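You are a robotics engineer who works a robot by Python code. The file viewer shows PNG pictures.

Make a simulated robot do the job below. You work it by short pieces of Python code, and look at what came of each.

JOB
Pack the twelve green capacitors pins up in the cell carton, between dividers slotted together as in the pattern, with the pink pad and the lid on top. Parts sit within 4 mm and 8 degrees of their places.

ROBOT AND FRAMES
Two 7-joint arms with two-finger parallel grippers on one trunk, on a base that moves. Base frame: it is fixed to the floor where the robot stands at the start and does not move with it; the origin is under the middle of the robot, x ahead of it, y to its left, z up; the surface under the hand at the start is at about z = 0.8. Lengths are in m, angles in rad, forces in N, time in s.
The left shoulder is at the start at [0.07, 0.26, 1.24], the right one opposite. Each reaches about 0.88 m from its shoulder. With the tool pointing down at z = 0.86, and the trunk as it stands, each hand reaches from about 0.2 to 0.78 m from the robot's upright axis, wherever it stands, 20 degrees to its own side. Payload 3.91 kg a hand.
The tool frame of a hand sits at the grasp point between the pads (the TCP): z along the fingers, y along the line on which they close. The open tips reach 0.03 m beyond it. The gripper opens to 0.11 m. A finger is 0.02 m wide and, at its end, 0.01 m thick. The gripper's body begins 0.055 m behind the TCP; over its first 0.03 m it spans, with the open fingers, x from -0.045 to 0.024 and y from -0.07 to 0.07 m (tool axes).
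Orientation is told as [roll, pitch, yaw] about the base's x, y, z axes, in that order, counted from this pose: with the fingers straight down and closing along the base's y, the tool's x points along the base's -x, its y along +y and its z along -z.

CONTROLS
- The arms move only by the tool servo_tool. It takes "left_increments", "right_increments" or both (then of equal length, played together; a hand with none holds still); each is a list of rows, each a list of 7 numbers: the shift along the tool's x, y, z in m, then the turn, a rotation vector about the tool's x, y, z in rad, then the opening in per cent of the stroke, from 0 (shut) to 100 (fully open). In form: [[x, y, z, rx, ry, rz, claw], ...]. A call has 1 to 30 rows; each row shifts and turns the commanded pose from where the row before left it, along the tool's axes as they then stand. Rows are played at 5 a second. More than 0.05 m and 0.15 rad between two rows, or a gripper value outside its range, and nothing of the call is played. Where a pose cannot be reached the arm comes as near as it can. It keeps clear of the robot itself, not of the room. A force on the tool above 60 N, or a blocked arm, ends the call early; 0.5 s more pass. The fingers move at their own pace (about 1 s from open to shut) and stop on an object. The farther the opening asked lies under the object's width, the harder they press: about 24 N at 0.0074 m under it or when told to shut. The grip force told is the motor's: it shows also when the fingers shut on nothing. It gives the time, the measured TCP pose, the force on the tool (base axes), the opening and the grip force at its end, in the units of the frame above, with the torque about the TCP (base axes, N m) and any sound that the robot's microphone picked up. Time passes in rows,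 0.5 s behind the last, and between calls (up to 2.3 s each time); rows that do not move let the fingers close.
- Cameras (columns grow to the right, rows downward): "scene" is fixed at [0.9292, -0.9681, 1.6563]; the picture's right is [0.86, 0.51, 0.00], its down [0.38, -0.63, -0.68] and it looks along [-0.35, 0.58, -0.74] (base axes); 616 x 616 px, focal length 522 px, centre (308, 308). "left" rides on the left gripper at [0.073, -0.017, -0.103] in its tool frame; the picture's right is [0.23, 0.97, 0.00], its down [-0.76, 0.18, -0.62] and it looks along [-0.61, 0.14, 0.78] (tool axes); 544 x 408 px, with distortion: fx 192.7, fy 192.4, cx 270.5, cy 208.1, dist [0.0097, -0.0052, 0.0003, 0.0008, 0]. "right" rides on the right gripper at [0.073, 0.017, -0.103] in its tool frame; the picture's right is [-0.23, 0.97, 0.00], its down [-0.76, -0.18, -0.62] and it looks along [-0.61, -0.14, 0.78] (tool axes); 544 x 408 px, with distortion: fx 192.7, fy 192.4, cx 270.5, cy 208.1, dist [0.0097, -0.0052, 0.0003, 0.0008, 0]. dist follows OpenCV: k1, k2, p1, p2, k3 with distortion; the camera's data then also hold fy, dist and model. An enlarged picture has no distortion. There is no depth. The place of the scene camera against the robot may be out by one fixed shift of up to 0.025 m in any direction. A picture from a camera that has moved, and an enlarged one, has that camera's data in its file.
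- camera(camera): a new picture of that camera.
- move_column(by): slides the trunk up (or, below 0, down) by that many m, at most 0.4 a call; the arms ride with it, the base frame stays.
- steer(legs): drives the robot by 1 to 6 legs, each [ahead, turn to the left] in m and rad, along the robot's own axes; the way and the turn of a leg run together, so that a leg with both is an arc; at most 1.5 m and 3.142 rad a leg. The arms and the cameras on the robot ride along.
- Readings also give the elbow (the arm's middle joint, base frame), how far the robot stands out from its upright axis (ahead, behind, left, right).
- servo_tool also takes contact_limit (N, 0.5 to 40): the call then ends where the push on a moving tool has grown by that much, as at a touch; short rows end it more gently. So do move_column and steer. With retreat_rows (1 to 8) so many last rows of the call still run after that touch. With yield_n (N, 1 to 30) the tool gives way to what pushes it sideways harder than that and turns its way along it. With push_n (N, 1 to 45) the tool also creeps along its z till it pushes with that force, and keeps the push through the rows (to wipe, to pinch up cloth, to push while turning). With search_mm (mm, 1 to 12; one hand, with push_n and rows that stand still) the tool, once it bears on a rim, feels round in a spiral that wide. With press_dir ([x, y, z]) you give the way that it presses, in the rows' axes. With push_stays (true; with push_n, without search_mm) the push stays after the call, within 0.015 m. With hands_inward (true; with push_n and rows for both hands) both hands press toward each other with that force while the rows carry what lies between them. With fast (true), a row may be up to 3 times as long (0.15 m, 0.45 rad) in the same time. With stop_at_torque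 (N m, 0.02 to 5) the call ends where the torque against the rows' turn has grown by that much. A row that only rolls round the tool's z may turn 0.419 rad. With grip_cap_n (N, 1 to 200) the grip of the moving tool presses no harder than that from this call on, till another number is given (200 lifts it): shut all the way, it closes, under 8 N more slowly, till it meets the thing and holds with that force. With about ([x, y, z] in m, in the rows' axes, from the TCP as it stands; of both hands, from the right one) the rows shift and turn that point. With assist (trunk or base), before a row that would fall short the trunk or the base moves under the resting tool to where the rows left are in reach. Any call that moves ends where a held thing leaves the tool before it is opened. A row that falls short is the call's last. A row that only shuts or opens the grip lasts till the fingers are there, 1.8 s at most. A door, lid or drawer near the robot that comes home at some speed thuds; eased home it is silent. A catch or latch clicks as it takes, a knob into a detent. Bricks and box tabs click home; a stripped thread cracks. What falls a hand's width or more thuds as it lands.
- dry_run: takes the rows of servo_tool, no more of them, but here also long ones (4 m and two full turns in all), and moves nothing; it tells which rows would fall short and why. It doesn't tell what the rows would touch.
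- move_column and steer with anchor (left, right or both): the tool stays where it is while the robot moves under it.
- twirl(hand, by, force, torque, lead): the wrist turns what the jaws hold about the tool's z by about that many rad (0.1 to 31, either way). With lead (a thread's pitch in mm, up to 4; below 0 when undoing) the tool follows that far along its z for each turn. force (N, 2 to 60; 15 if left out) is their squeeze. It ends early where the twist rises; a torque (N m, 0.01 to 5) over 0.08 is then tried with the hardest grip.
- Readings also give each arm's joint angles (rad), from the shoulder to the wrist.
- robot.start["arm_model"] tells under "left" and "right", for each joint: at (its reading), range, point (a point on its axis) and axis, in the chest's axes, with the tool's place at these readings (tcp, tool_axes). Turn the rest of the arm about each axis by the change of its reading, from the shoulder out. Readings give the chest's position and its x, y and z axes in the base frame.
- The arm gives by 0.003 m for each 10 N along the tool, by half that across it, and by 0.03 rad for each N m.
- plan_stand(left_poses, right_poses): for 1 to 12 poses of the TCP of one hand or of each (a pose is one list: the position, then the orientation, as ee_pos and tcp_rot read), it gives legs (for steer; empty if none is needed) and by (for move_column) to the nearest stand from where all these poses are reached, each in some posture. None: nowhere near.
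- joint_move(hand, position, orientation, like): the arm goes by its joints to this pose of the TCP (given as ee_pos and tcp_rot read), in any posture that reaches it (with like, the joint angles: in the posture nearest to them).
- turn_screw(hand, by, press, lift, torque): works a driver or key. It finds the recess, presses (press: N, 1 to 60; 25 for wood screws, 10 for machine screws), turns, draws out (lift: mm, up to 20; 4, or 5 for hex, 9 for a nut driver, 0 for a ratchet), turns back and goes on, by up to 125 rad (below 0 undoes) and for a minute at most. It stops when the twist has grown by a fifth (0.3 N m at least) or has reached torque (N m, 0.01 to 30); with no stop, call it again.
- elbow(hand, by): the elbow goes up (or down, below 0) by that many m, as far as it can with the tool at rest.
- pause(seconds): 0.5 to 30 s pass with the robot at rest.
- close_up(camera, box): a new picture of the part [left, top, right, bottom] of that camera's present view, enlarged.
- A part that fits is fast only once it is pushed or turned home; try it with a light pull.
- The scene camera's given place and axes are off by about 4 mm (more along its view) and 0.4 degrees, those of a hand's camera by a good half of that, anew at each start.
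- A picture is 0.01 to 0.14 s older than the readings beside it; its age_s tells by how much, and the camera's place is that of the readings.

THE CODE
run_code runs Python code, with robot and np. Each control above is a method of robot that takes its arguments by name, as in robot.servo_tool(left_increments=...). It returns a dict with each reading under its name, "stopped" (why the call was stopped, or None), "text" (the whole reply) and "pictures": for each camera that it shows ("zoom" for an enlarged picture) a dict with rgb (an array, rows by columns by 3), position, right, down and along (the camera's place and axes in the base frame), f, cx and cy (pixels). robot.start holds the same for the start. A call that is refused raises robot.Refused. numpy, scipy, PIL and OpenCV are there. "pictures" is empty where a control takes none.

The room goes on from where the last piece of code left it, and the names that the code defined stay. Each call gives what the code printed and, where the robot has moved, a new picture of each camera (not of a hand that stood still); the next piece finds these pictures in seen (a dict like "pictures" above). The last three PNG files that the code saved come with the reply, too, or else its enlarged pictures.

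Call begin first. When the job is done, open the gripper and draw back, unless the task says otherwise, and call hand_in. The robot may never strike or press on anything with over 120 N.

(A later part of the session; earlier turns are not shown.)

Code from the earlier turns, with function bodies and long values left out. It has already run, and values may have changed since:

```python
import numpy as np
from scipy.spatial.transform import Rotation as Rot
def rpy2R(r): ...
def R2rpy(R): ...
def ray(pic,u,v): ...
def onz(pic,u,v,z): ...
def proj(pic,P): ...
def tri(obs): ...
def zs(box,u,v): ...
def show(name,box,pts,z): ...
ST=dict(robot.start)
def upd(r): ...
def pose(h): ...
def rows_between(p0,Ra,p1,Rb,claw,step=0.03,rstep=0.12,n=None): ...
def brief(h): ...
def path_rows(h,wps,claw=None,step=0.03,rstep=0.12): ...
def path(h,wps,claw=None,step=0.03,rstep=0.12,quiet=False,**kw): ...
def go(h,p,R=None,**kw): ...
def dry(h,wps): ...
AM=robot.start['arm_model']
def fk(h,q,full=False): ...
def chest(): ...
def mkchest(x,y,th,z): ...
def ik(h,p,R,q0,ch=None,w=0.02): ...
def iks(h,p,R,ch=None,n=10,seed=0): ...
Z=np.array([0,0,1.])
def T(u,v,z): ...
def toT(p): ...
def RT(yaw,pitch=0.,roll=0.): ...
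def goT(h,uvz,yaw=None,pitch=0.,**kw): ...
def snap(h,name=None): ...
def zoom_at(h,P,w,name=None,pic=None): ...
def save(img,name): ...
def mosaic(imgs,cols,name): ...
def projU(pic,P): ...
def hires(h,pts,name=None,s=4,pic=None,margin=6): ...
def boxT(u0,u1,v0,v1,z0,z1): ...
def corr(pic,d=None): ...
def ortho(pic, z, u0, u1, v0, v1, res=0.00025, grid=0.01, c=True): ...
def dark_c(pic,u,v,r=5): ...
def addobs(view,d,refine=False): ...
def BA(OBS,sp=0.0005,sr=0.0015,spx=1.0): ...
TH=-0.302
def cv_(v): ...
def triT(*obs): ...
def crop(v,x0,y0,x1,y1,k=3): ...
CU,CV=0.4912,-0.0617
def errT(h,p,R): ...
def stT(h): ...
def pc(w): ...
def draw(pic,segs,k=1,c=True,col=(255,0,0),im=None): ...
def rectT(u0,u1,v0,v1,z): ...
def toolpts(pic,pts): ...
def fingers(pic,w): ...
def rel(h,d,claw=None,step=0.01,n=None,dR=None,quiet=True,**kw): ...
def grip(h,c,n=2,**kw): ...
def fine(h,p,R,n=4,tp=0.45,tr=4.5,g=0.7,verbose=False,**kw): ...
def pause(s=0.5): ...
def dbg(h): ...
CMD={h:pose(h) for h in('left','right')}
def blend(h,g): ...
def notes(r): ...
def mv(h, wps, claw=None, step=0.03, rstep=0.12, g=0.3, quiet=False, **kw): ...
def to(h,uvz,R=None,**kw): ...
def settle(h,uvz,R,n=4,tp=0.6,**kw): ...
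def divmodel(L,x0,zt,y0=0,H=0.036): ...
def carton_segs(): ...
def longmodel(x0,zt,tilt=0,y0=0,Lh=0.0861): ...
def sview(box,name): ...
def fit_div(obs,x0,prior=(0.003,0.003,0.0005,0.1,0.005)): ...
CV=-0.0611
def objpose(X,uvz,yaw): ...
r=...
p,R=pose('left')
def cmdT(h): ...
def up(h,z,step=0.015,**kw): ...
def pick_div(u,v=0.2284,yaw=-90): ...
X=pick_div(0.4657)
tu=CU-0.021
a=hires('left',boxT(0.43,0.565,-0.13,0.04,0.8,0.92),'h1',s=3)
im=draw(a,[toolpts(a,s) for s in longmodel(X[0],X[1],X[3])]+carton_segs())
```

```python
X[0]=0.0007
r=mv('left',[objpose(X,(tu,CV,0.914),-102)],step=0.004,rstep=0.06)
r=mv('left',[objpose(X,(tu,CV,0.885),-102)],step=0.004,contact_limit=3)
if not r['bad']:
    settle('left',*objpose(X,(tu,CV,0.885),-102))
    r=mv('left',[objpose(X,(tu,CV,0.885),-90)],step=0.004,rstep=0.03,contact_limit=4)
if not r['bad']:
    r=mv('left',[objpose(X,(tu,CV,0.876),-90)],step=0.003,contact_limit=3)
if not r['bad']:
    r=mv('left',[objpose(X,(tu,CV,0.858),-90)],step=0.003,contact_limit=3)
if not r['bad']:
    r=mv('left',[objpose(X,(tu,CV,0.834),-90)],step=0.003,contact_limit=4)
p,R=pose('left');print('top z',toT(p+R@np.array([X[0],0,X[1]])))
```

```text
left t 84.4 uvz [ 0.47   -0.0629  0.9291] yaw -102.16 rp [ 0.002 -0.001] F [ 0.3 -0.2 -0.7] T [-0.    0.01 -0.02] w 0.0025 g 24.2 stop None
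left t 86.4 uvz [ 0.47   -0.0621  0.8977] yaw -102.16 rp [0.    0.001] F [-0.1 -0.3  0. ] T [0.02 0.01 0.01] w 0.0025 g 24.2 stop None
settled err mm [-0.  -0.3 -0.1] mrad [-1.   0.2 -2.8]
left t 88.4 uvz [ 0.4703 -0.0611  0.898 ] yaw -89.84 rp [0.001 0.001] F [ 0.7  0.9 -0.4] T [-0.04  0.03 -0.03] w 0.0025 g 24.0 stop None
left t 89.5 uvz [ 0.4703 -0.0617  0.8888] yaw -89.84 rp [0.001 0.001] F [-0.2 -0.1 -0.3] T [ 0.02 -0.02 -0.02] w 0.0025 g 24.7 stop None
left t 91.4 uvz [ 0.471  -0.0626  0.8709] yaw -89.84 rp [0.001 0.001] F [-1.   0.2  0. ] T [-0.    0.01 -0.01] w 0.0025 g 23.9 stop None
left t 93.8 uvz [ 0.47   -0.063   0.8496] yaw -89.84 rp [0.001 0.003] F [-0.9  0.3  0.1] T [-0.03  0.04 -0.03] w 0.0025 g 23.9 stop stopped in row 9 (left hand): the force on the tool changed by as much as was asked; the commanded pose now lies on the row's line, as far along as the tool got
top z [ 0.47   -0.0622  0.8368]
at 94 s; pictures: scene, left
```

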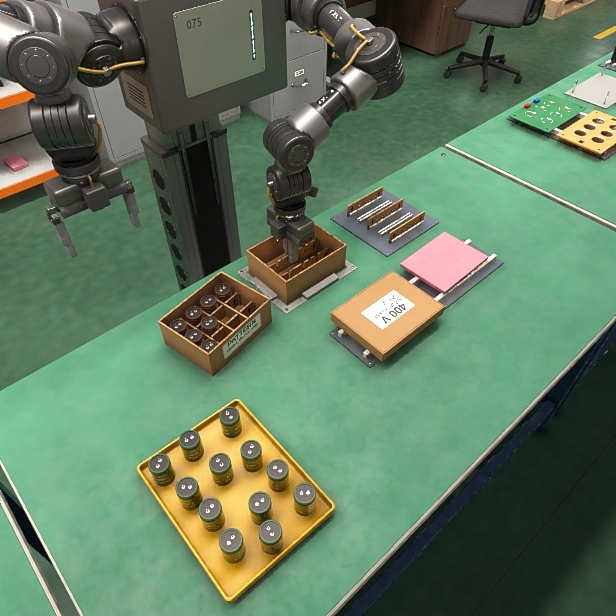

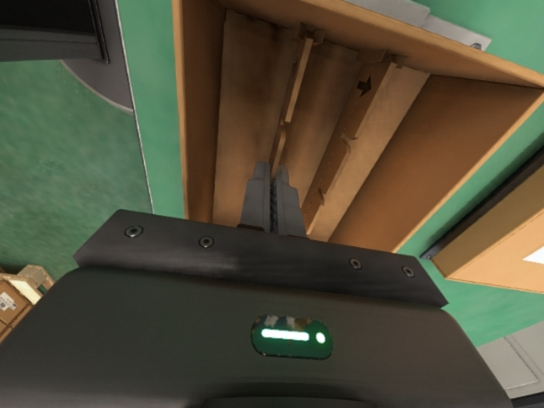

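```python
grip('left',pc(0.018))
up('left',0.93)
to('left',(CU-0.01,CV-0.02,0.95),RT(-90),claw=100);pause()
a=hires('left',boxT(0.42,0.562,-0.153,0.03,0.8,0.87),'d1',s=3)
to('left',(CU-0.03,CV,0.95),RT(-180));pause()
b=hires('left',boxT(0.42,0.562,-0.153,0.03,0.8,0.87),'d2',s=3)
save(ortho(a,0.838,0.41,0.575,-0.165,0.045,res=0.00022),'a.png')
save(ortho(b,0.838,0.41,0.575,-0.165,0.045,res=0.00022),'b.png')
```

```text
left t 94.6 uvz [ 0.4701 -0.0631  0.8494] yaw -89.84 rp [0.001 0.003] F [ 0.1 -0.3  0. ] T [ 0.02 -0.    0.01] w 0.0184 g 0.0 stop None
left t 96.2 uvz [ 0.47   -0.0625  0.9298] yaw -89.84 rp [0.001 0.001] F [-0.7 -0.5 -0.2] T [0.   0.   0.01] w 0.0184 g 0.0 stop None
left t 97.5 uvz [ 0.4818 -0.0807  0.9481] yaw -90.18 rp [ 0.004 -0.003] F [-0.6 -0.2  0.5] T [ 0.   -0.04  0.  ] w 0.1098 g 0.1 stop None
left t 101.3 uvz [ 0.4603 -0.0601  0.9513] yaw 179.79 rp [0.003 0.001] F [-0.5  0.3  0.2] T [-0.01 -0.03  0.03] w 0.1098 g 0.0 stop None
at 102 s; pictures: scene, left, a.png, b.png
```

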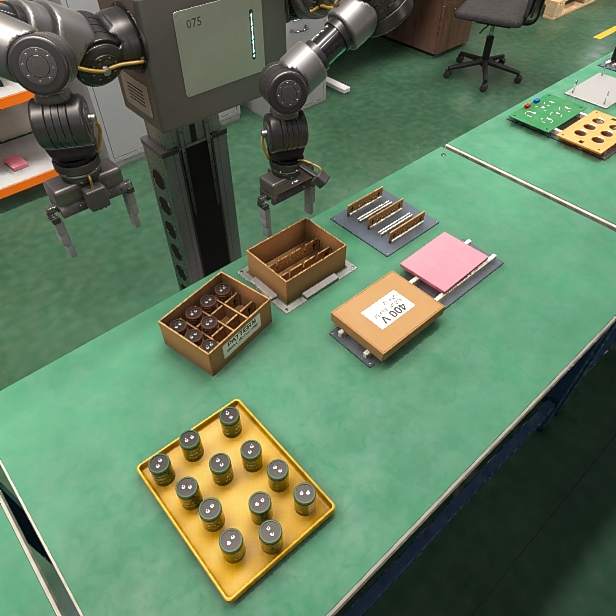

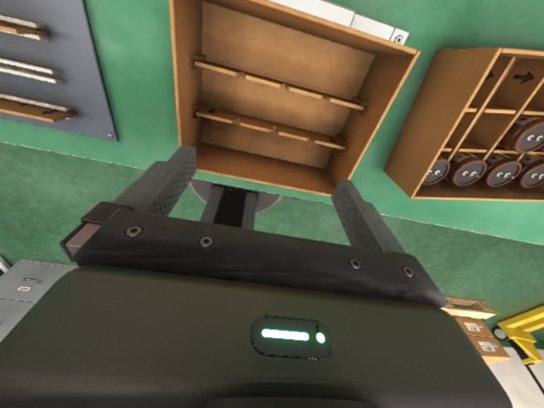

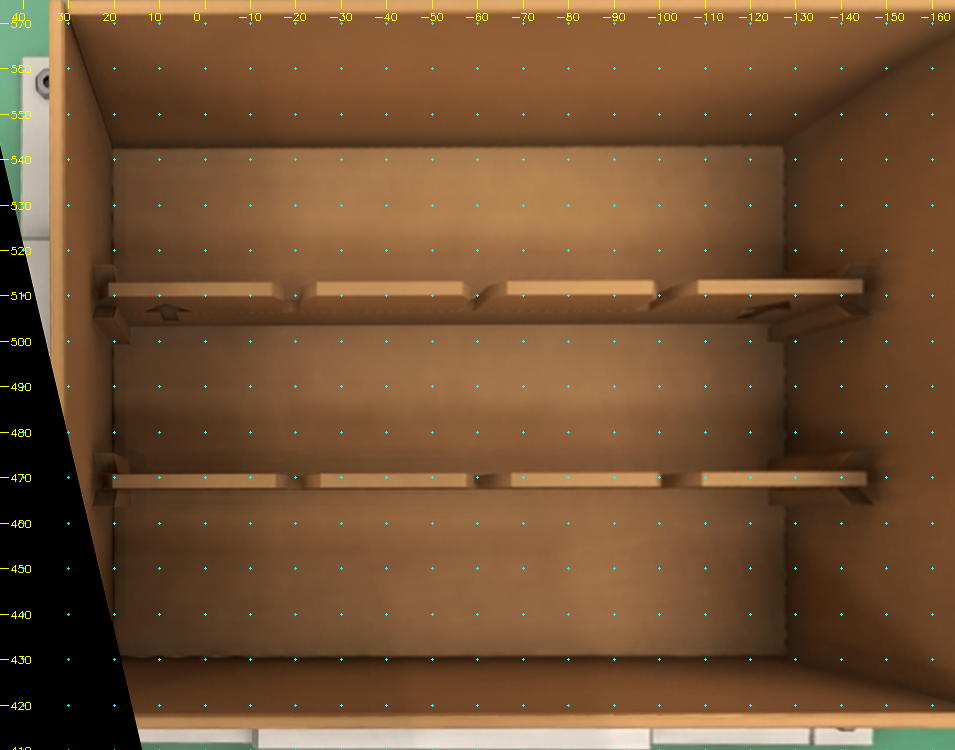

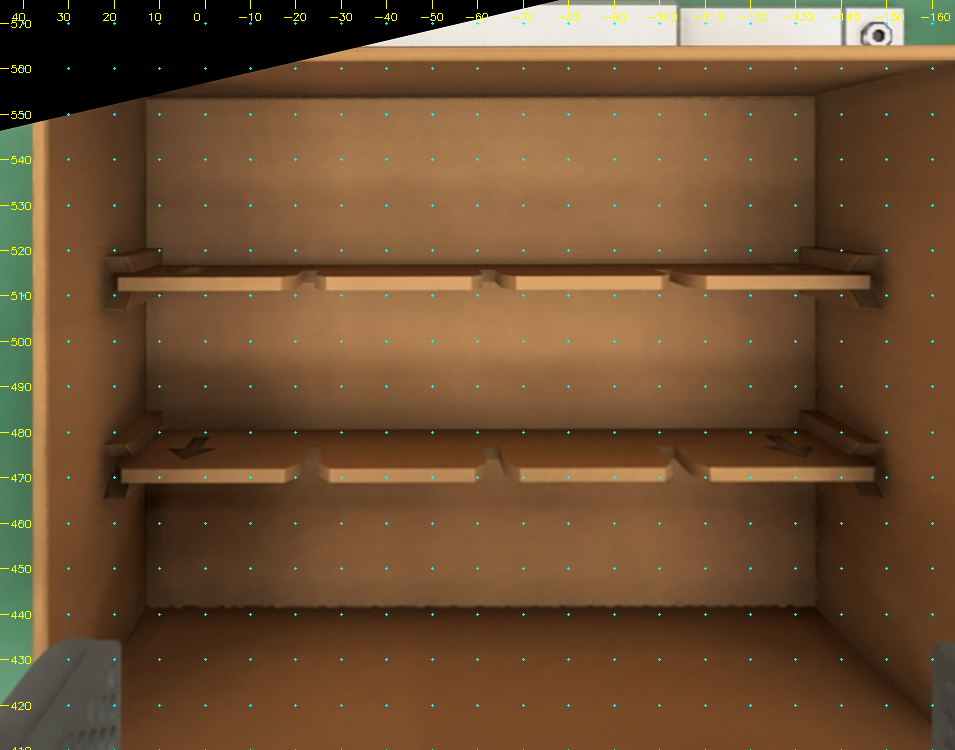

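```python
def shortmodel(x0,zt,tilt=0,y0=0,Lh=0.0651):
    out=[];Rt=Rot.from_rotvec([0,tilt,0]).as_matrix()
    for pp in [[(0,-1,0),(Lh,-1,0),(Lh,1,0),(0,1,0)],[(Lh,-1,0),(Lh,-1,0.032),(Lh-0.004,-1,0.036),(0,-1,0.036)]]:
        out.append([Rt@np.array([x,y0+s*0.0015,z])+[x0,0,zt] for x,s,z in pp])
    return out
def slot_segs(vc,z=0.838):
    s=[]
    for du in(-0.021,0.021):
        for k in(-1,0,1,2):
            v0=vc+(k-1)*0.042+0.0052;v1=vc+k*0.042-0.0052
            s.append(rectT(CU+du-0.0015,CU+du+0.0015,v0,v1,z))
    return s
CU=0.4910;CV=-0.0625
X=pick_div(0.5737)
mv('left',[objpose(X,(CU,CV,0.922),-180)],step=0.025)
pause()
a=hires('left',boxT(0.45,0.565,-0.13,0.0,0.8,0.92),'h1',s=3)
im=draw(a,[toolpts(a,s) for s in shortmodel(X[0],X[1],X[3])]+carton_segs()[:2]+slot_segs(-0.063))
save(im,'a.png')
```

```text
left t 107.4 uvz [0.5748 0.2291 0.8507] yaw -90.24 rp [ 0.    -0.003] F [ 0.2 -0.6  0.7] T [-0.02 -0.02  0.04] w 0.0179 g 0.0 stop None
settled err mm [-0.86  0.85  0.6 ] mrad [-1.  -0.   3.8]
left t 110.0 uvz [0.5733 0.2292 0.8524] yaw -89.84 rp [ 0.001 -0.003] F [ 0.4  0.3 -0.3] T [ 0.01 -0.04 -0.06] w 0.0023 g 24.1 stop None
in hand [-0.6479  0.3762 13.4024] [1.0042 2.9986 2.7978]
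left t 111.7 uvz [0.5744 0.2276 0.8712] yaw -89.84 rp [ 0.004 -0.001] F [ 0.9 -0.   0.1] T [ 0.01 -0.01  0.02] w 0.0023 g 23.6 stop None
left t 112.9 uvz [0.5747 0.2279 0.9358] yaw -89.84 rp [0.004 0.   ] F [ 0.9 -0.  -0.2] T [0.01 0.   0.01] w 0.0023 g 24.0 stop None
left t 116.2 uvz [ 0.4905 -0.0638  0.9349] yaw -179.92 rp [-0.003 -0.004] F [-0.  -0.3  0.2] T [ 0.    0.   -0.01] w 0.0023 g 24.3 stop None
at 117 s; pictures: scene, left, a.png
```

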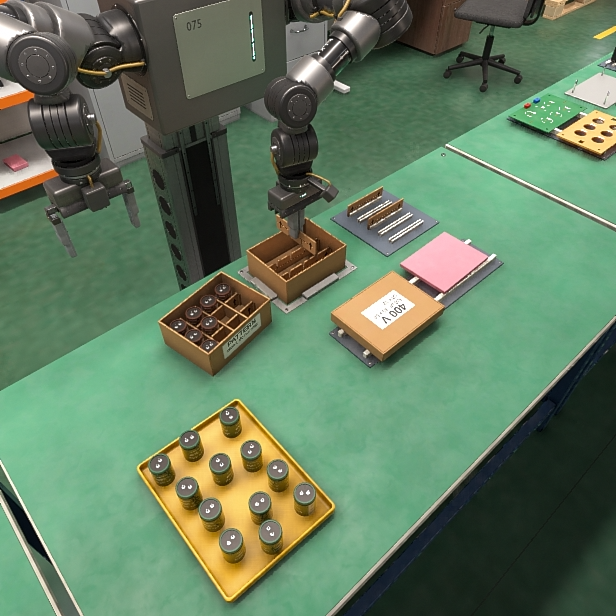

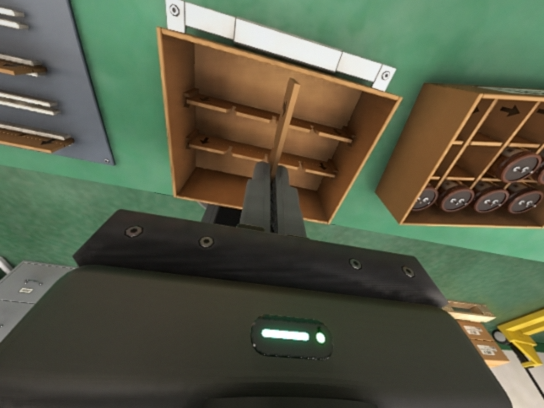

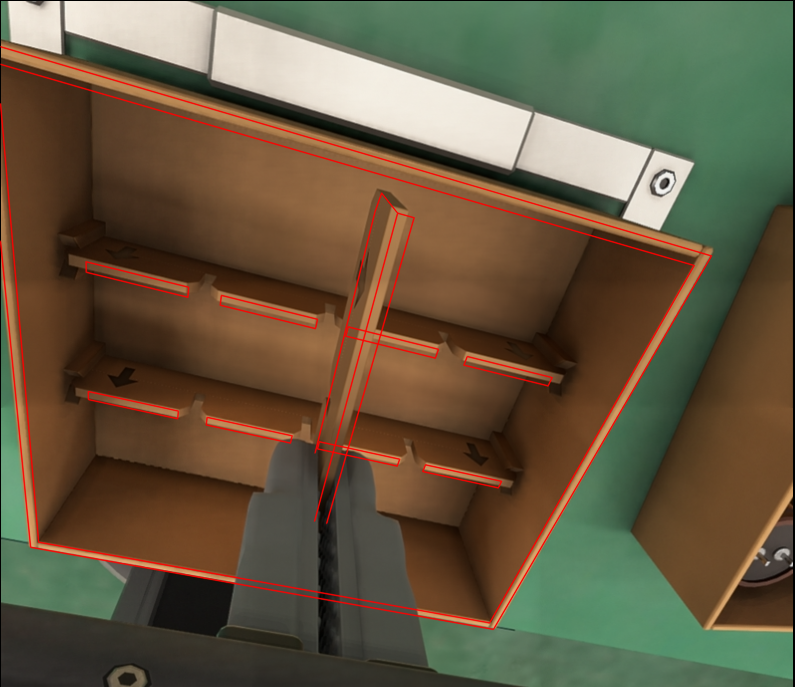

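```python
def ins_short(X,tv,tu=None):
    tu=CU+0.0003 if tu is None else tu
    r=mv('left',[objpose(X,(tu,tv,0.914),-194)],step=0.005,rstep=0.06,quiet=True)
    r=mv('left',[objpose(X,(tu,tv,0.887),-194)],step=0.004,contact_limit=3)
    if not r['bad']:
        r=mv('left',[objpose(X,(tu,tv,0.885),-180)],step=0.004,rstep=0.03,contact_limit=4)
    if not r['bad']:
        settle('left',*objpose(X,(tu,tv,0.880),-180))
        r=mv('left',[objpose(X,(tu,tv,0.860),-180)],step=0.003,contact_limit=3)
    if not r['bad']:
        r=mv('left',[objpose(X,(tu,tv,0.834),-180)],step=0.003,contact_limit=4)
    p,R=pose('left');t=toT(p+R@np.array([X[0],0,X[1]]));print('top',t);return t
t=ins_short(X,-0.0632)
a=hires('left',boxT(0.48,0.565,-0.11,-0.02,0.8,0.84),'h1',s=2)
save(a['rgb'],'a.png')
```

```text
left t 120.2 uvz [ 0.491  -0.0634  0.9014] yaw 166.16 rp [-0.004 -0.003] F [ 0.2 -0.4 -0.4] T [0.   0.   0.03] w 0.0023 g 24.5 stop None
left t 122.5 uvz [ 0.4911 -0.0626  0.8979] yaw 179.79 rp [ 0.005 -0.005] F [ 0.1 -0.3 -0.4] T [ 0.    0.   -0.02] w 0.0023 g 24.5 stop None
settled err mm [-0.59 -0.53  0.3 ] mrad [-5.   4.  -4.6]
left t 125.9 uvz [ 0.4925 -0.0621  0.8714] yaw -179.75 rp [-0.005  0.   ] F [ 0.  -0.1  1. ] T [0.   0.02 0.01] w 0.0023 g 24.2 stop None
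left t 128.4 uvz [ 0.4926 -0.0637  0.8505] yaw -179.75 rp [-0.005  0.   ] F [-0.2  0.4  0.2] T [-0.01  0.04 -0.01] w 0.0023 g 24.3 stop stopped in row 9 (left hand): the force on the tool changed by as much as was asked; the commanded pose now lies on the row's line, as far along as the tool got
top [ 0.492  -0.0636  0.8371]
at 128 s; pictures: scene, left, a.png
```

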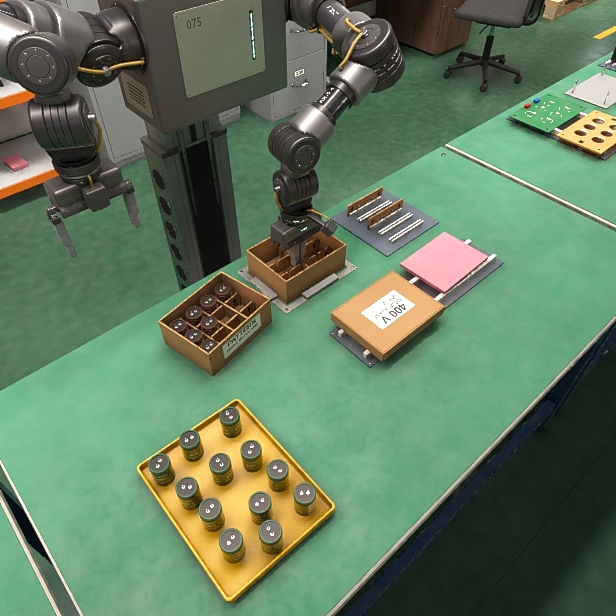

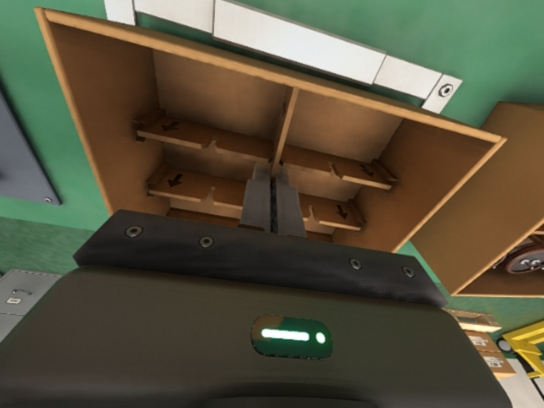

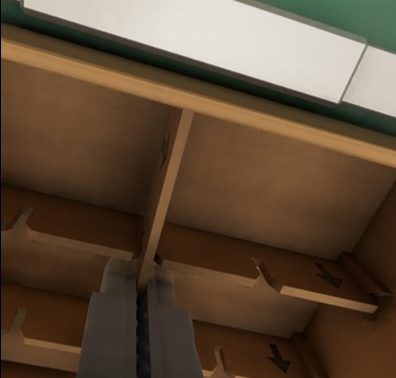

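```python
grip('left',pc(0.016))
up('left',0.935)
X=pick_div(0.5017)
tv=-0.0630-0.042
mv('left',[objpose(X,(CU,tv,0.922),-180)],step=0.025)
pause()
a=hires('left',boxT(0.45,0.565,-0.15,-0.03,0.8,0.92),'h1',s=3)
im=draw(a,[toolpts(a,s) for s in shortmodel(X[0],X[1],X[3])]+carton_segs()[:2]+slot_segs(-0.063))
save(im,'a.png')
```

```text
left t 129.2 uvz [ 0.4915 -0.0622  0.8504] yaw -179.75 rp [-0.005  0.   ] F [-0.6 -0.4  0.4] T [-0.01  0.01  0.  ] w 0.0164 g 0.2 stop None
left t 130.8 uvz [ 0.4923 -0.0635  0.9357] yaw -179.75 rp [-0.003  0.   ] F [-0.2  0.2  0.4] T [-0.01 -0.   -0.02] w 0.0164 g 0.1 stop None
left t 136.3 uvz [0.5016 0.2289 0.8492] yaw -90.47 rp [-0.002 -0.005] F [ 0.4  0.5 -0.6] T [0.01 0.   0.02] w 0.0182 g 0.1 stop None
settled err mm [2.4  0.28 0.1 ] mrad [-7.  -0.   0.8]
left t 138.8 uvz [0.5043 0.2286 0.852 ] yaw -89.84 rp [-0.007 -0.001] F [-0.9 -0.3  0.6] T [-0.03 -0.01  0.  ] w 0.0024 g 23.5 stop None
in hand [-0.1711 -2.4311 13.0179] [-6.9958  3.0098  2.7858]
left t 140.6 uvz [0.5028 0.2271 0.8712] yaw -89.84 rp [-0.007 -0.003] F [-0.4  0.1 -0.2] T [-0.01  0.02  0.  ] w 0.0024 g 23.9 stop None
left t 141.9 uvz [0.5022 0.2273 0.9364] yaw -89.84 rp [-0.007 -0.003] F [-0.3 -0.3  0.2] T [ 0.02  0.03 -0.01] w 0.0024 g 24.0 stop None
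left t 145.3 uvz [ 0.4894 -0.1043  0.9341] yaw 179.62 rp [-0.002  0.   ] F [ 0.6 -0.1 -0.6] T [-0.01 -0.03  0.01] w 0.0024 g 23.6 stop None
at 146 s; pictures: scene, left, a.png
```

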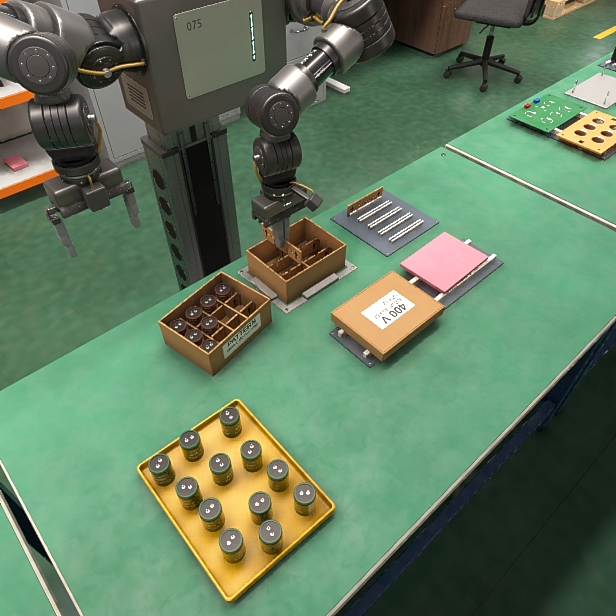

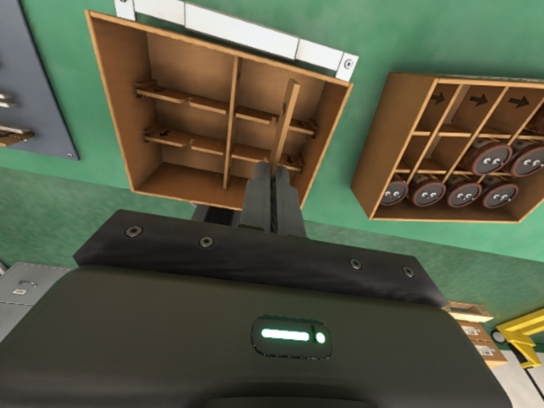

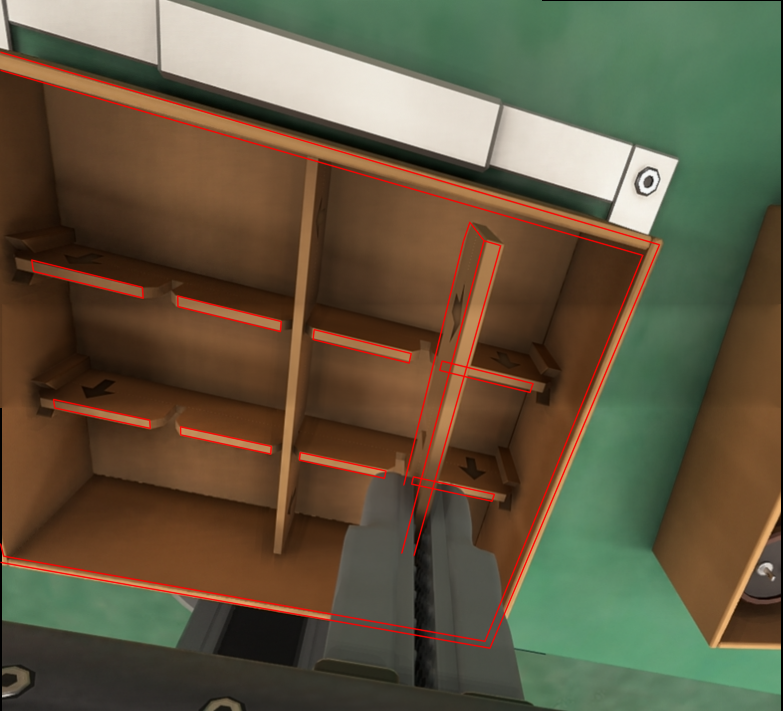

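```python
t=ins_short(X,-0.1050,CU+0.0003)
if t[2]<0.8395:
    grip('left',pc(0.016))
    up('left',0.935)
    X=pick_div(0.4297)
    tv=-0.0630+0.042
    mv('left',[objpose(X,(CU,tv,0.922),-180)],step=0.025)
    pause()
    a=hires('left',boxT(0.45,0.565,-0.11,0.03,0.8,0.92),'h1',s=3)
    im=draw(a,[toolpts(a,s) for s in shortmodel(X[0],X[1],X[3])]+carton_segs()[:2]+slot_segs(-0.063))
    save(im,'a.png')
```

```text
left t 149.0 uvz [ 0.4918 -0.1046  0.8999] yaw 166.04 rp [-0.004  0.   ] F [ 0.3 -1.1  0. ] T [ 0.02 -0.02  0.03] w 0.0024 g 24.0 stop None
left t 151.3 uvz [ 0.4915 -0.1045  0.8968] yaw -179.98 rp [ 0.    -0.003] F [-0.3  0.1  0. ] T [ 0.01  0.03 -0.01] w 0.0024 g 24.2 stop None
settled err mm [ 0.22 -0.83  1.88] mrad [ 2.  -1.   0.4]
left t 154.7 uvz [ 0.4923 -0.1071  0.8727] yaw -179.98 rp [-0.002 -0.003] F [ 0.5 -0.7  0.7] T [-0.    0.04 -0.01] w 0.0024 g 24.3 stop None
left t 157.2 uvz [ 0.4911 -0.1042  0.8497] yaw 179.91 rp [-0.002 -0.003] F [-0.2 -0.4  0.4] T [ 0.03  0.05 -0.01] w 0.0024 g 23.6 stop stopped in row 9 (left hand): the force on the tool changed by as much as was asked; the commanded pose now lies on the row's line, as far along as the tool got
top [ 0.4909 -0.1042  0.8367]
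left t 157.9 uvz [ 0.4912 -0.1044  0.8495] yaw 179.91 rp [-0.002 -0.003] F [ 0.5 -0.2 -0.7] T [ 0.04 -0.02  0.03] w 0.0162 g 0.0 stop None
left t 159.6 uvz [ 0.4903 -0.105   0.9348] yaw 179.91 rp [-0.002 -0.002] F [-0.7 -0.7  0.4] T [-0.    0.01  0.02] w 0.0162 g 0.1 stop None
left t 164.9 uvz [0.4289 0.2272 0.8501] yaw -90.07 rp [ 0.002 -0.006] F [-0.1 -0.7  0.3] T [ 0.   -0.04  0.02] w 0.0183 g 0.1 stop None
settled err mm [-0.29 -0.04 -0.1 ] mrad [-6.  -2.  -1.2]
left t 167.3 uvz [0.4301 0.2275 0.8516] yaw -90.13 rp [-0.005  0.001] F [ 0.8 -0.6 -0.7] T [-0.   -0.09 -0.02] w 0.0023 g 24.7 stop None
in hand [ 0.867  -0.3322 12.6027] [-4.9989 -1.0055 -2.2012]
left t 169.4 uvz [0.4307 0.2286 0.8705] yaw -90.07 rp [-0.008  0.   ] F [-0.2 -0.1  0.4] T [0.01 0.04 0.01] w 0.0023 g 24.2 stop None
left t 170.6 uvz [0.4288 0.229  0.9344] yaw -90.07 rp [-0.008  0.   ] F [-0.1 -0.1 -0.7] T [-0.03  0.    0.01] w 0.0023 g 24.0 stop None
left t 174.0 uvz [ 0.4902 -0.0205  0.9347] yaw -179.80 rp [0.003 0.007] F [0.6 0.3 0.4] T [ 0.03 -0.04  0.02] w 0.0023 g 24.3 stop None
at 175 s; pictures: scene, left, a.png
```

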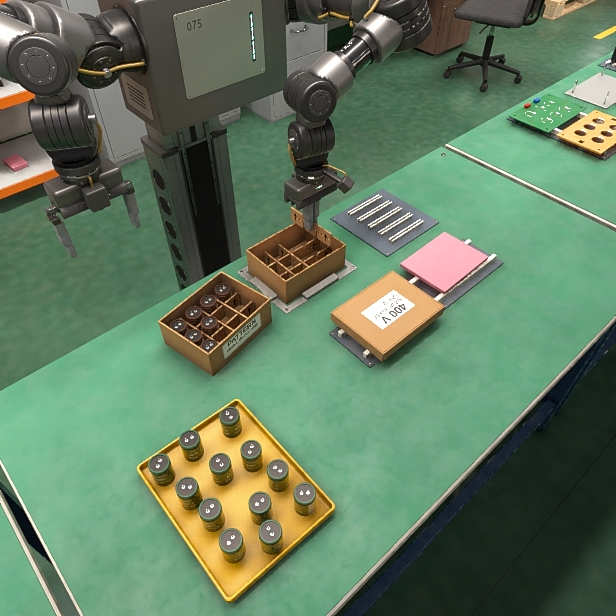

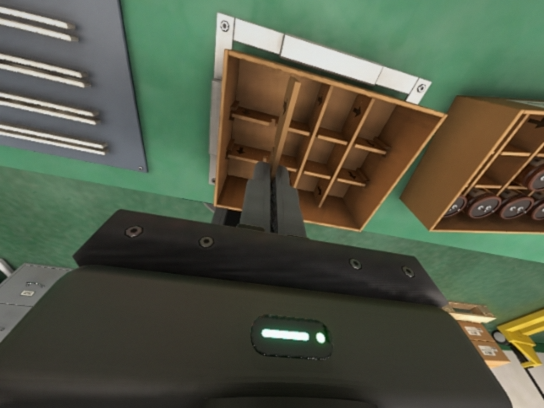

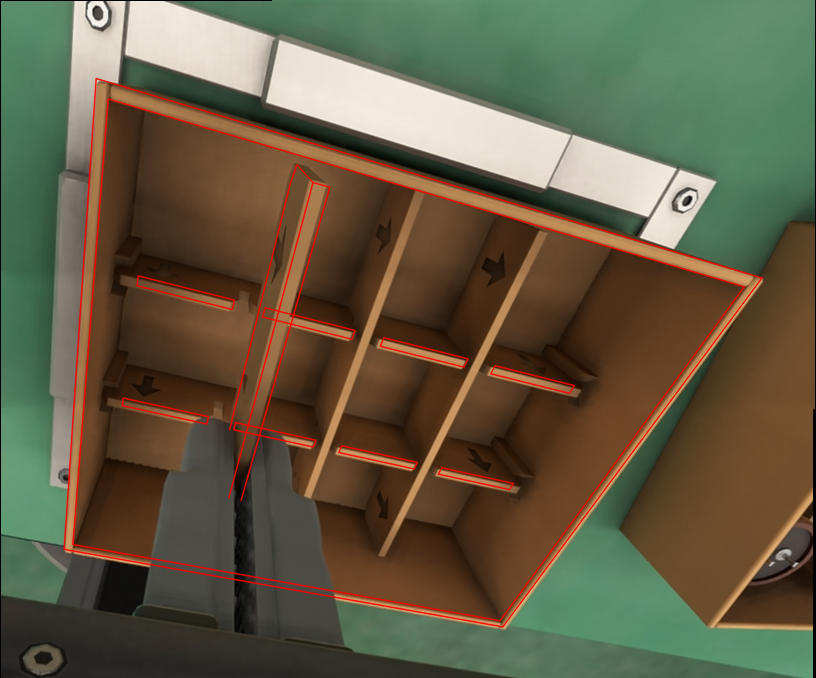

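```python
t=ins_short(X,-0.0208,CU)
if t[2]<0.8395:
    grip('left',pc(0.016))
    up('left',0.94)
    to('left',(CU-0.03,CV,0.96),RT(-180),claw=100);pause()
    b=hires('left',boxT(0.42,0.562,-0.153,0.03,0.8,0.87),'d3',s=3)
    save(ortho(b,0.838,0.41,0.575,-0.165,0.045,res=0.00025),'a.png')
    PB=[np.array([x,y,z]) for x in(0.32,0.48) for y in(-0.55,-0.35) for z in(0.8,0.87)]
    c=hires('right',PB,'p1',s=6)
    save(c['rgb'],'b.png')
```

```text
left t 177.8 uvz [ 0.4918 -0.021   0.8987] yaw 166.10 rp [ 0.001 -0.002] F [-0.2 -0.1  0.6] T [0.02 0.01 0.02] w 0.0023 g 23.6 stop None
left t 179.9 uvz [ 0.4902 -0.0195  0.8981] yaw 179.74 rp [-0.002  0.   ] F [ 0.4  0.5 -0.4] T [-0.02  0.04  0.02] w 0.0023 g 24.3 stop None
settled err mm [ 0.98  0.03 -0.1 ] mrad [1.  2.  4.4]
left t 183.7 uvz [ 0.4901 -0.0215  0.8733] yaw 179.74 rp [0.002 0.007] F [-0.7  0.1 -0.3] T [-0.01  0.04 -0.01] w 0.0023 g 24.0 stop None
left t 186.2 uvz [ 0.4914 -0.0225  0.8487] yaw 179.68 rp [0.004 0.002] F [0.  1.3 0.5] T [ 0.03  0.04 -0.03] w 0.0023 g 24.2 stop stopped in row 9 (left hand): the force on the tool changed by as much as was asked; the commanded pose now lies on the row's line, as far along as the tool got
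top [ 0.4923 -0.0226  0.8361]
left t 187.0 uvz [ 0.4915 -0.0198  0.8485] yaw 179.68 rp [0.004 0.004] F [ 0.4 -0.3  0. ] T [ 0.01 -0.04 -0.02] w 0.0164 g 0.2 stop None
left t 188.9 uvz [ 0.4893 -0.0211  0.9415] yaw 179.68 rp [0.004 0.004] F [ 0.3 -0.5  0.6] T [0.02 0.03 0.02] w 0.0164 g 0.1 stop None
left t 190.4 uvz [ 0.4605 -0.0621  0.9604] yaw -179.80 rp [-0.004 -0.001] F [-0.   0.1  0.3] T [-0.01 -0.03  0.01] w 0.1102 g 0.0 stop None
at 191 s; pictures: scene, left, a.png, b.png
```

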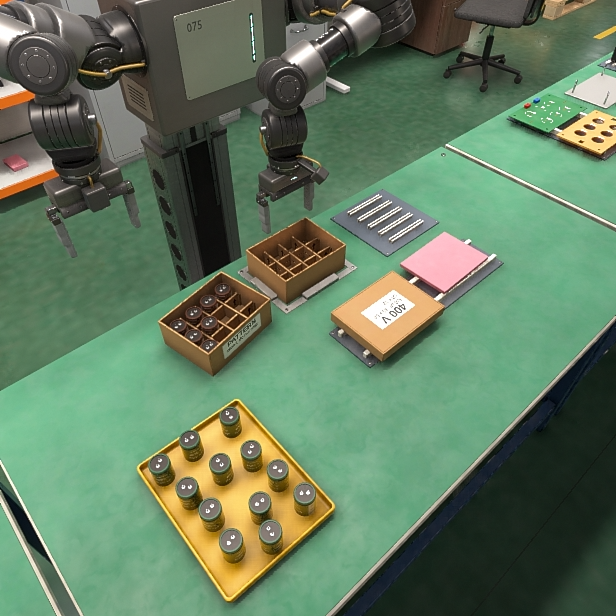

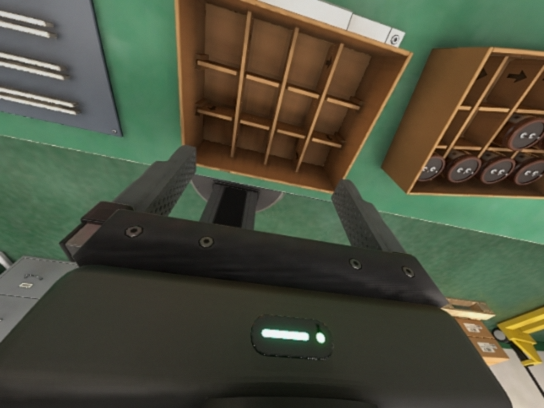

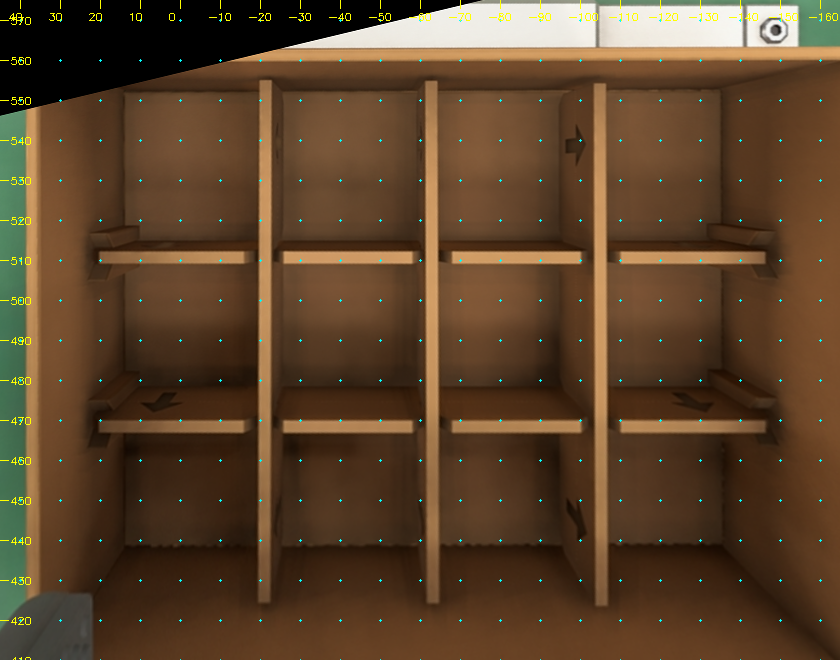

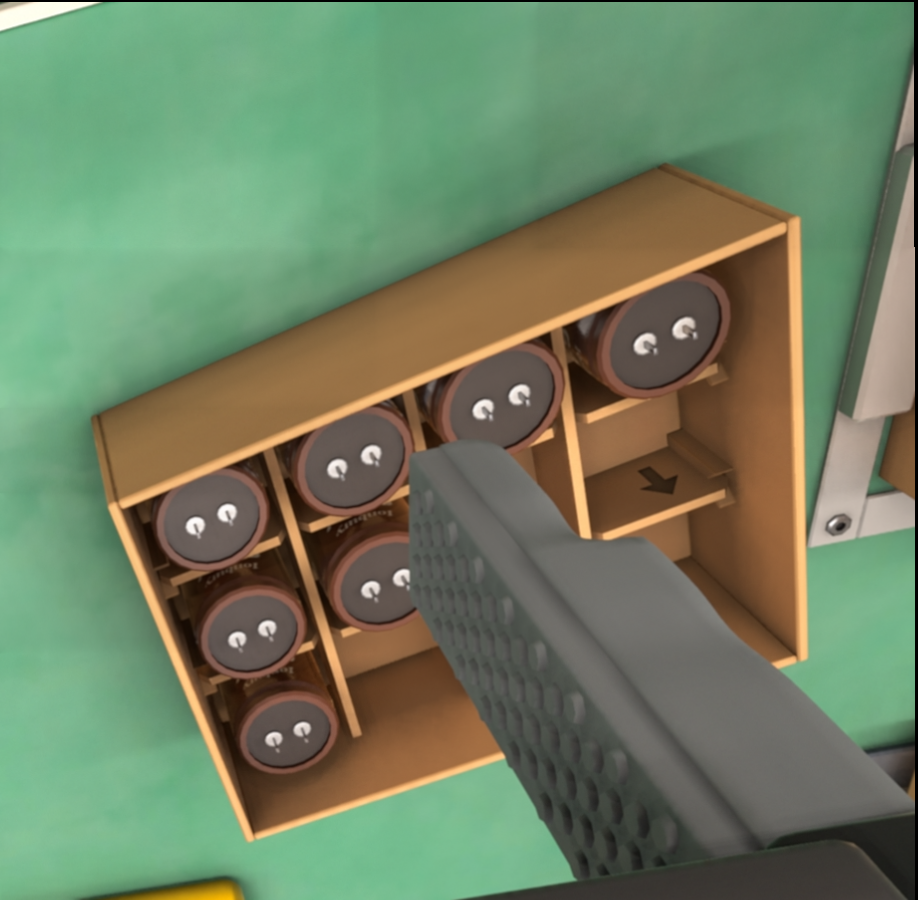

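```python
sc=snap('scene');c,C=chest()
b0=np.array([c[0],c[1],0])
segs=[]
for x in(-0.1,0,0.1):
    segs.append([b0+C@np.array([x,y,0])+z*Z for y,z in[(-0.07,0.6),(-0.07,1.0),(0.07,1.0),(0.07,0.6)]])
im=draw(sc,segs,k=2)[:700,100:800]
save(im,'a.png')
capsT=[toT(onz(corr(sc),*zs([130,390,345,605],*p),0.853)) for p in [(285,73),(171,142),(84,210),(347,170),(258,208),(423,227),(163,278),(501,295),(229,340),(372,322),(403,405),(290,431)]]
print(np.array(capsT))
print('edge',toT(onz(corr(sc),160,302,0.8)))
def reach_margin(h,uvz,yaw,ch,q0):
    r=ik(h,T(*uvz),RT(yaw),q0,ch);rg=np.array(AM[h]['range'])
    m=np.minimum(r[0]-rg[:,0],rg[:,1]-r[0])[:6]
    return (m.min() if r[1]<0.002 else -r[1]),r[0]
q0=np.array([1.7,0.47,-2.09,2.05,-1.1,-0.09,0.3])
for u0,v0,hd,zc in [(0.18,-0.2,30,1.24),(0.18,-0.3,30,1.24),(0.2,-0.25,15,1.24),(0.18,-0.25,45,1.24),(0.15,-0.3,45,1.24),(0.2,-0.2,20,1.2),(0.22,-0.2,0,1.2),(0.18,-0.25,30,1.2)]:
    ch=mkchest(*T(u0,v0,0)[:2],TH+np.radians(hd),zc)
    ms=[reach_margin('right',p,150,ch,q0)[0] for p in [(0.93,-0.44,0.865),(0.92,-0.56,0.865),(0.93,-0.44,0.95),(0.92,-0.56,0.95),(0.73,-0.57,0.865),(0.73,-0.43,0.95),(0.45,0,0.88),(0.45,-0.125,0.88),(0.45,-0.125,0.96),(0.533,0,0.96)]]
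    print(u0,v0,hd,zc,np.round(ms,2))
```

```text
[[ 0.7316 -0.4258  0.853 ]
 [ 0.7248 -0.5024  0.853 ]
 [ 0.7281 -0.5622  0.853 ]
 [ 0.8069 -0.4369  0.853 ]
 [ 0.7921 -0.4885  0.853 ]
 [ 0.8626 -0.4264  0.853 ]
 [ 0.7912 -0.5508  0.853 ]
 [ 0.9207 -0.4198  0.853 ]
 [ 0.8432 -0.5434  0.853 ]
 [ 0.8859 -0.481   0.853 ]
 [ 0.9306 -0.4959  0.853 ]
 [ 0.9024 -0.5469  0.853 ]]
edge [ 0.3666 -0.3562  0.8   ]
0.18 -0.2 30 1.24 [0.3  0.29 0.22 0.16 0.49 0.1  0.18 0.14 0.02 0.35]
0.18 -0.3 30 1.24 [0.32 0.3  0.25 0.2  0.24 0.23 0.02 0.21 0.22 0.14]
0.2 -0.25 15 1.24 [ 0.32  0.31  0.28  0.26  0.29  0.31 -0.01  0.05  0.07 -0.  ]
0.18 -0.25 45 1.24 [0.27 0.29 0.07 0.64 0.46 0.18 0.33 0.1  0.   0.4 ]
0.15 -0.3 45 1.24 [0.29 0.27 0.15 0.03 0.48 0.   0.34 0.28 0.16 0.39]
0.2 -0.2 20 1.2 [0.29 0.27 0.24 0.19 0.16 0.2  0.   0.16 0.11 0.16]
0.22 -0.2 0 1.2 [ 0.    0.01  0.01  0.02  0.31  0.34 -0.03  0.    0.   -0.02]
0.18 -0.25 30 1.2 [0.28 0.24 0.2  0.13 0.13 0.14 0.11 0.24 0.16 0.26]
at 191 s; pictures: a.png
```

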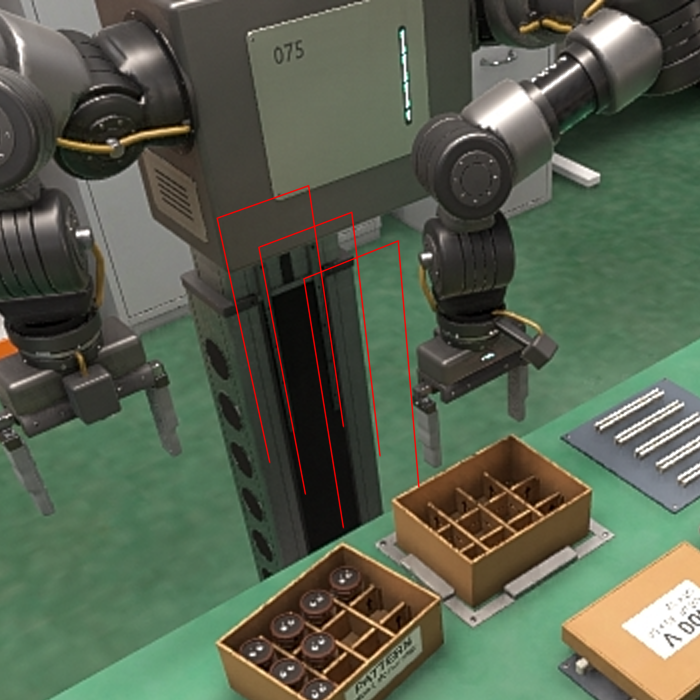

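```python
best=[]
pts=[(0.93,-0.42,0.87),(0.93,-0.5,0.96),(0.91,-0.55,0.96),(0.73,-0.56,0.87),(0.73,-0.43,0.96),(0.449,0.001,0.88),(0.449,-0.126,0.88),(0.449,-0.126,0.96),(0.533,0.001,0.88)]
for u0 in(0.14,0.17):
  for v0 in(-0.24,-0.28):
    for hd in(32,40):
      for zc in(1.24,1.28):
        ch=mkchest(*T(u0,v0,0)[:2],TH+np.radians(hd),zc)
        ms=[reach_margin('right',p,170,ch,q0)[0] for p in pts];best.append((min(ms),u0,v0,hd,zc,np.round(ms,2)))
for b in sorted(best,key=lambda b:-b[0])[:5]: print(b)
mv('left',[((0.47,-0.03,1.02),RT(-160)),((0.44,0.33,1.03),RT(-120))],step=0.04)
pR=T(0.48,-0.33,1.04)
s=ik('right',pR,RT(120),q0);print(s)
r=upd(robot.joint_move(hand='right',position=list(map(float,pR)),orientation=list(map(float,R2rpy(RT(120)))),like=list(map(float,s[0]))))
print(r['stopped'],ST['right_joint angles']);CMD['right']=(pR,RT(120));stT('right')
```

```text
(np.float64(0.1922718293047616), 0.14, -0.24, 32, 1.28, array([0.34, 0.24, 0.22, 0.36, 0.19, 0.22, 0.35, 0.22, 0.35]))
(np.float64(0.16758788587336543), 0.17, -0.24, 32, 1.28, array([0.34, 0.23, 0.21, 0.38, 0.18, 0.17, 0.32, 0.18, 0.31]))
(np.float64(0.14957499407229985), 0.14, -0.28, 32, 1.24, array([0.3 , 0.21, 0.18, 0.23, 0.19, 0.15, 0.35, 0.31, 0.26]))
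(np.float64(0.149382111435856), 0.14, -0.28, 32, 1.28, array([0.34, 0.25, 0.23, 0.33, 0.23, 0.15, 0.35, 0.35, 0.26]))
(np.float64(0.13883182274797834), 0.14, -0.24, 32, 1.24, array([0.3 , 0.19, 0.17, 0.24, 0.14, 0.22, 0.28, 0.17, 0.35]))
left t 194.6 uvz [0.4386 0.3301 1.0308] yaw -120.03 rp [-0.002 -0.002] F [-0.4 -0.2 -0.6] T [-0.01 -0.01 -0.01] w 0.1102 g 0.1 stop None
(array([ 2.1644,  0.8264, -2.1794,  2.2289, -1.2157,  0.218 ,  0.7889]), np.float64(1.2262308828030181e-05), np.float64(6.204116992617297e-05), array([ 0.1899, -0.6079,  1.3778]), np.float64(0.250384367503933))
None [2.126, 0.841, -2.121, 2.232, -1.258, 0.213, 0.794]
right t 199.9 uvz [ 0.4807 -0.3288  1.0395] yaw 119.98 rp [0.002 0.002] F [-0.4 -0.   0. ] T [ 0.01 -0.03  0.01] w 0.11 g 0.0 stop None
at 200 s; pictures: scene, right, left
```

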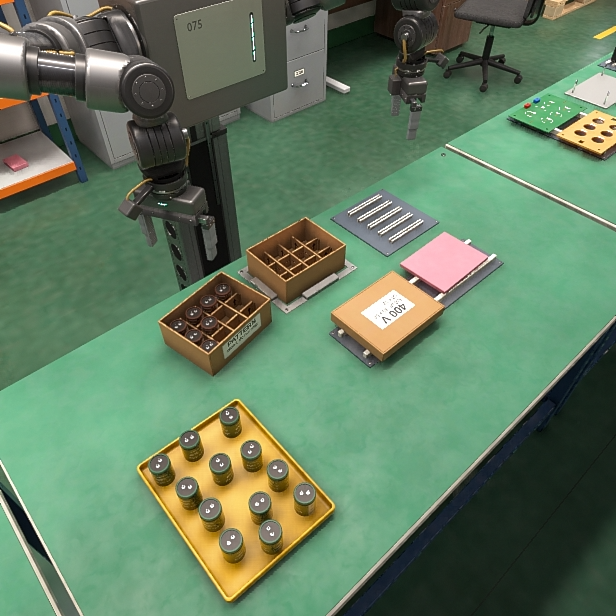

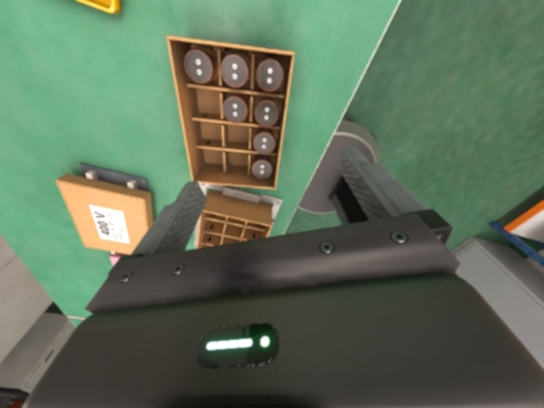

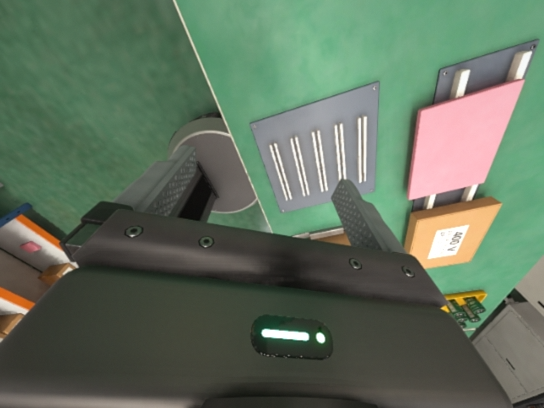

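```python
pause()
c=hires('right',PB,'p1',s=4)
def baseT():
    x,y,th=ST['robot x, y, heading'];p=toT([x,y,0]);return p[0],p[1],th-TH
def drive(u1,v1,hd,back=False):
    u,v,th=baseT();d=np.hypot(u1-u,v1-v);a=np.arctan2(v1-v,u1-u)+(np.pi if back else 0)
    wrap=lambda x:float((x+np.pi)%(2*np.pi)-np.pi)
    r=upd(robot.steer(legs=[[0,wrap(a-th)],[float(-d if back else d),0],[0,wrap(np.radians(hd)-a)]]));notes(r)
    pause();print(r['stopped'],baseT()[:2],np.degrees(baseT()[2]))
    for h in('left','right'): CMD[h]=pose(h);stT(h)
r=upd(robot.move_column(by=0.04));print(r['stopped'])
drive(0.14,-0.25,32)
save(ortho(c,0.852,0.38,0.60,-0.42,-0.2,res=0.00025),'a.png')
```

```text
None
None (np.float64(0.14204420358702874), np.float64(-0.24985950897919962)) 31.340791393656026
left t 211.3 uvz [0.2884 0.2329 1.0696] yaw -87.61 rp [-0.003  0.002] F [-0.3 -0.4  0.6] T [ 0.01  0.01 -0.01] w 0.1102 g 0.0 stop None
right t 211.3 uvz [ 0.6744 -0.3061  1.0797] yaw 151.89 rp [0.002 0.   ] F [0.5 0.8 0.6] T [ 0.03 -0.06 -0.02] w 0.11 g 0.1 stop None
at 211 s; pictures: scene, right, left, a.png
```

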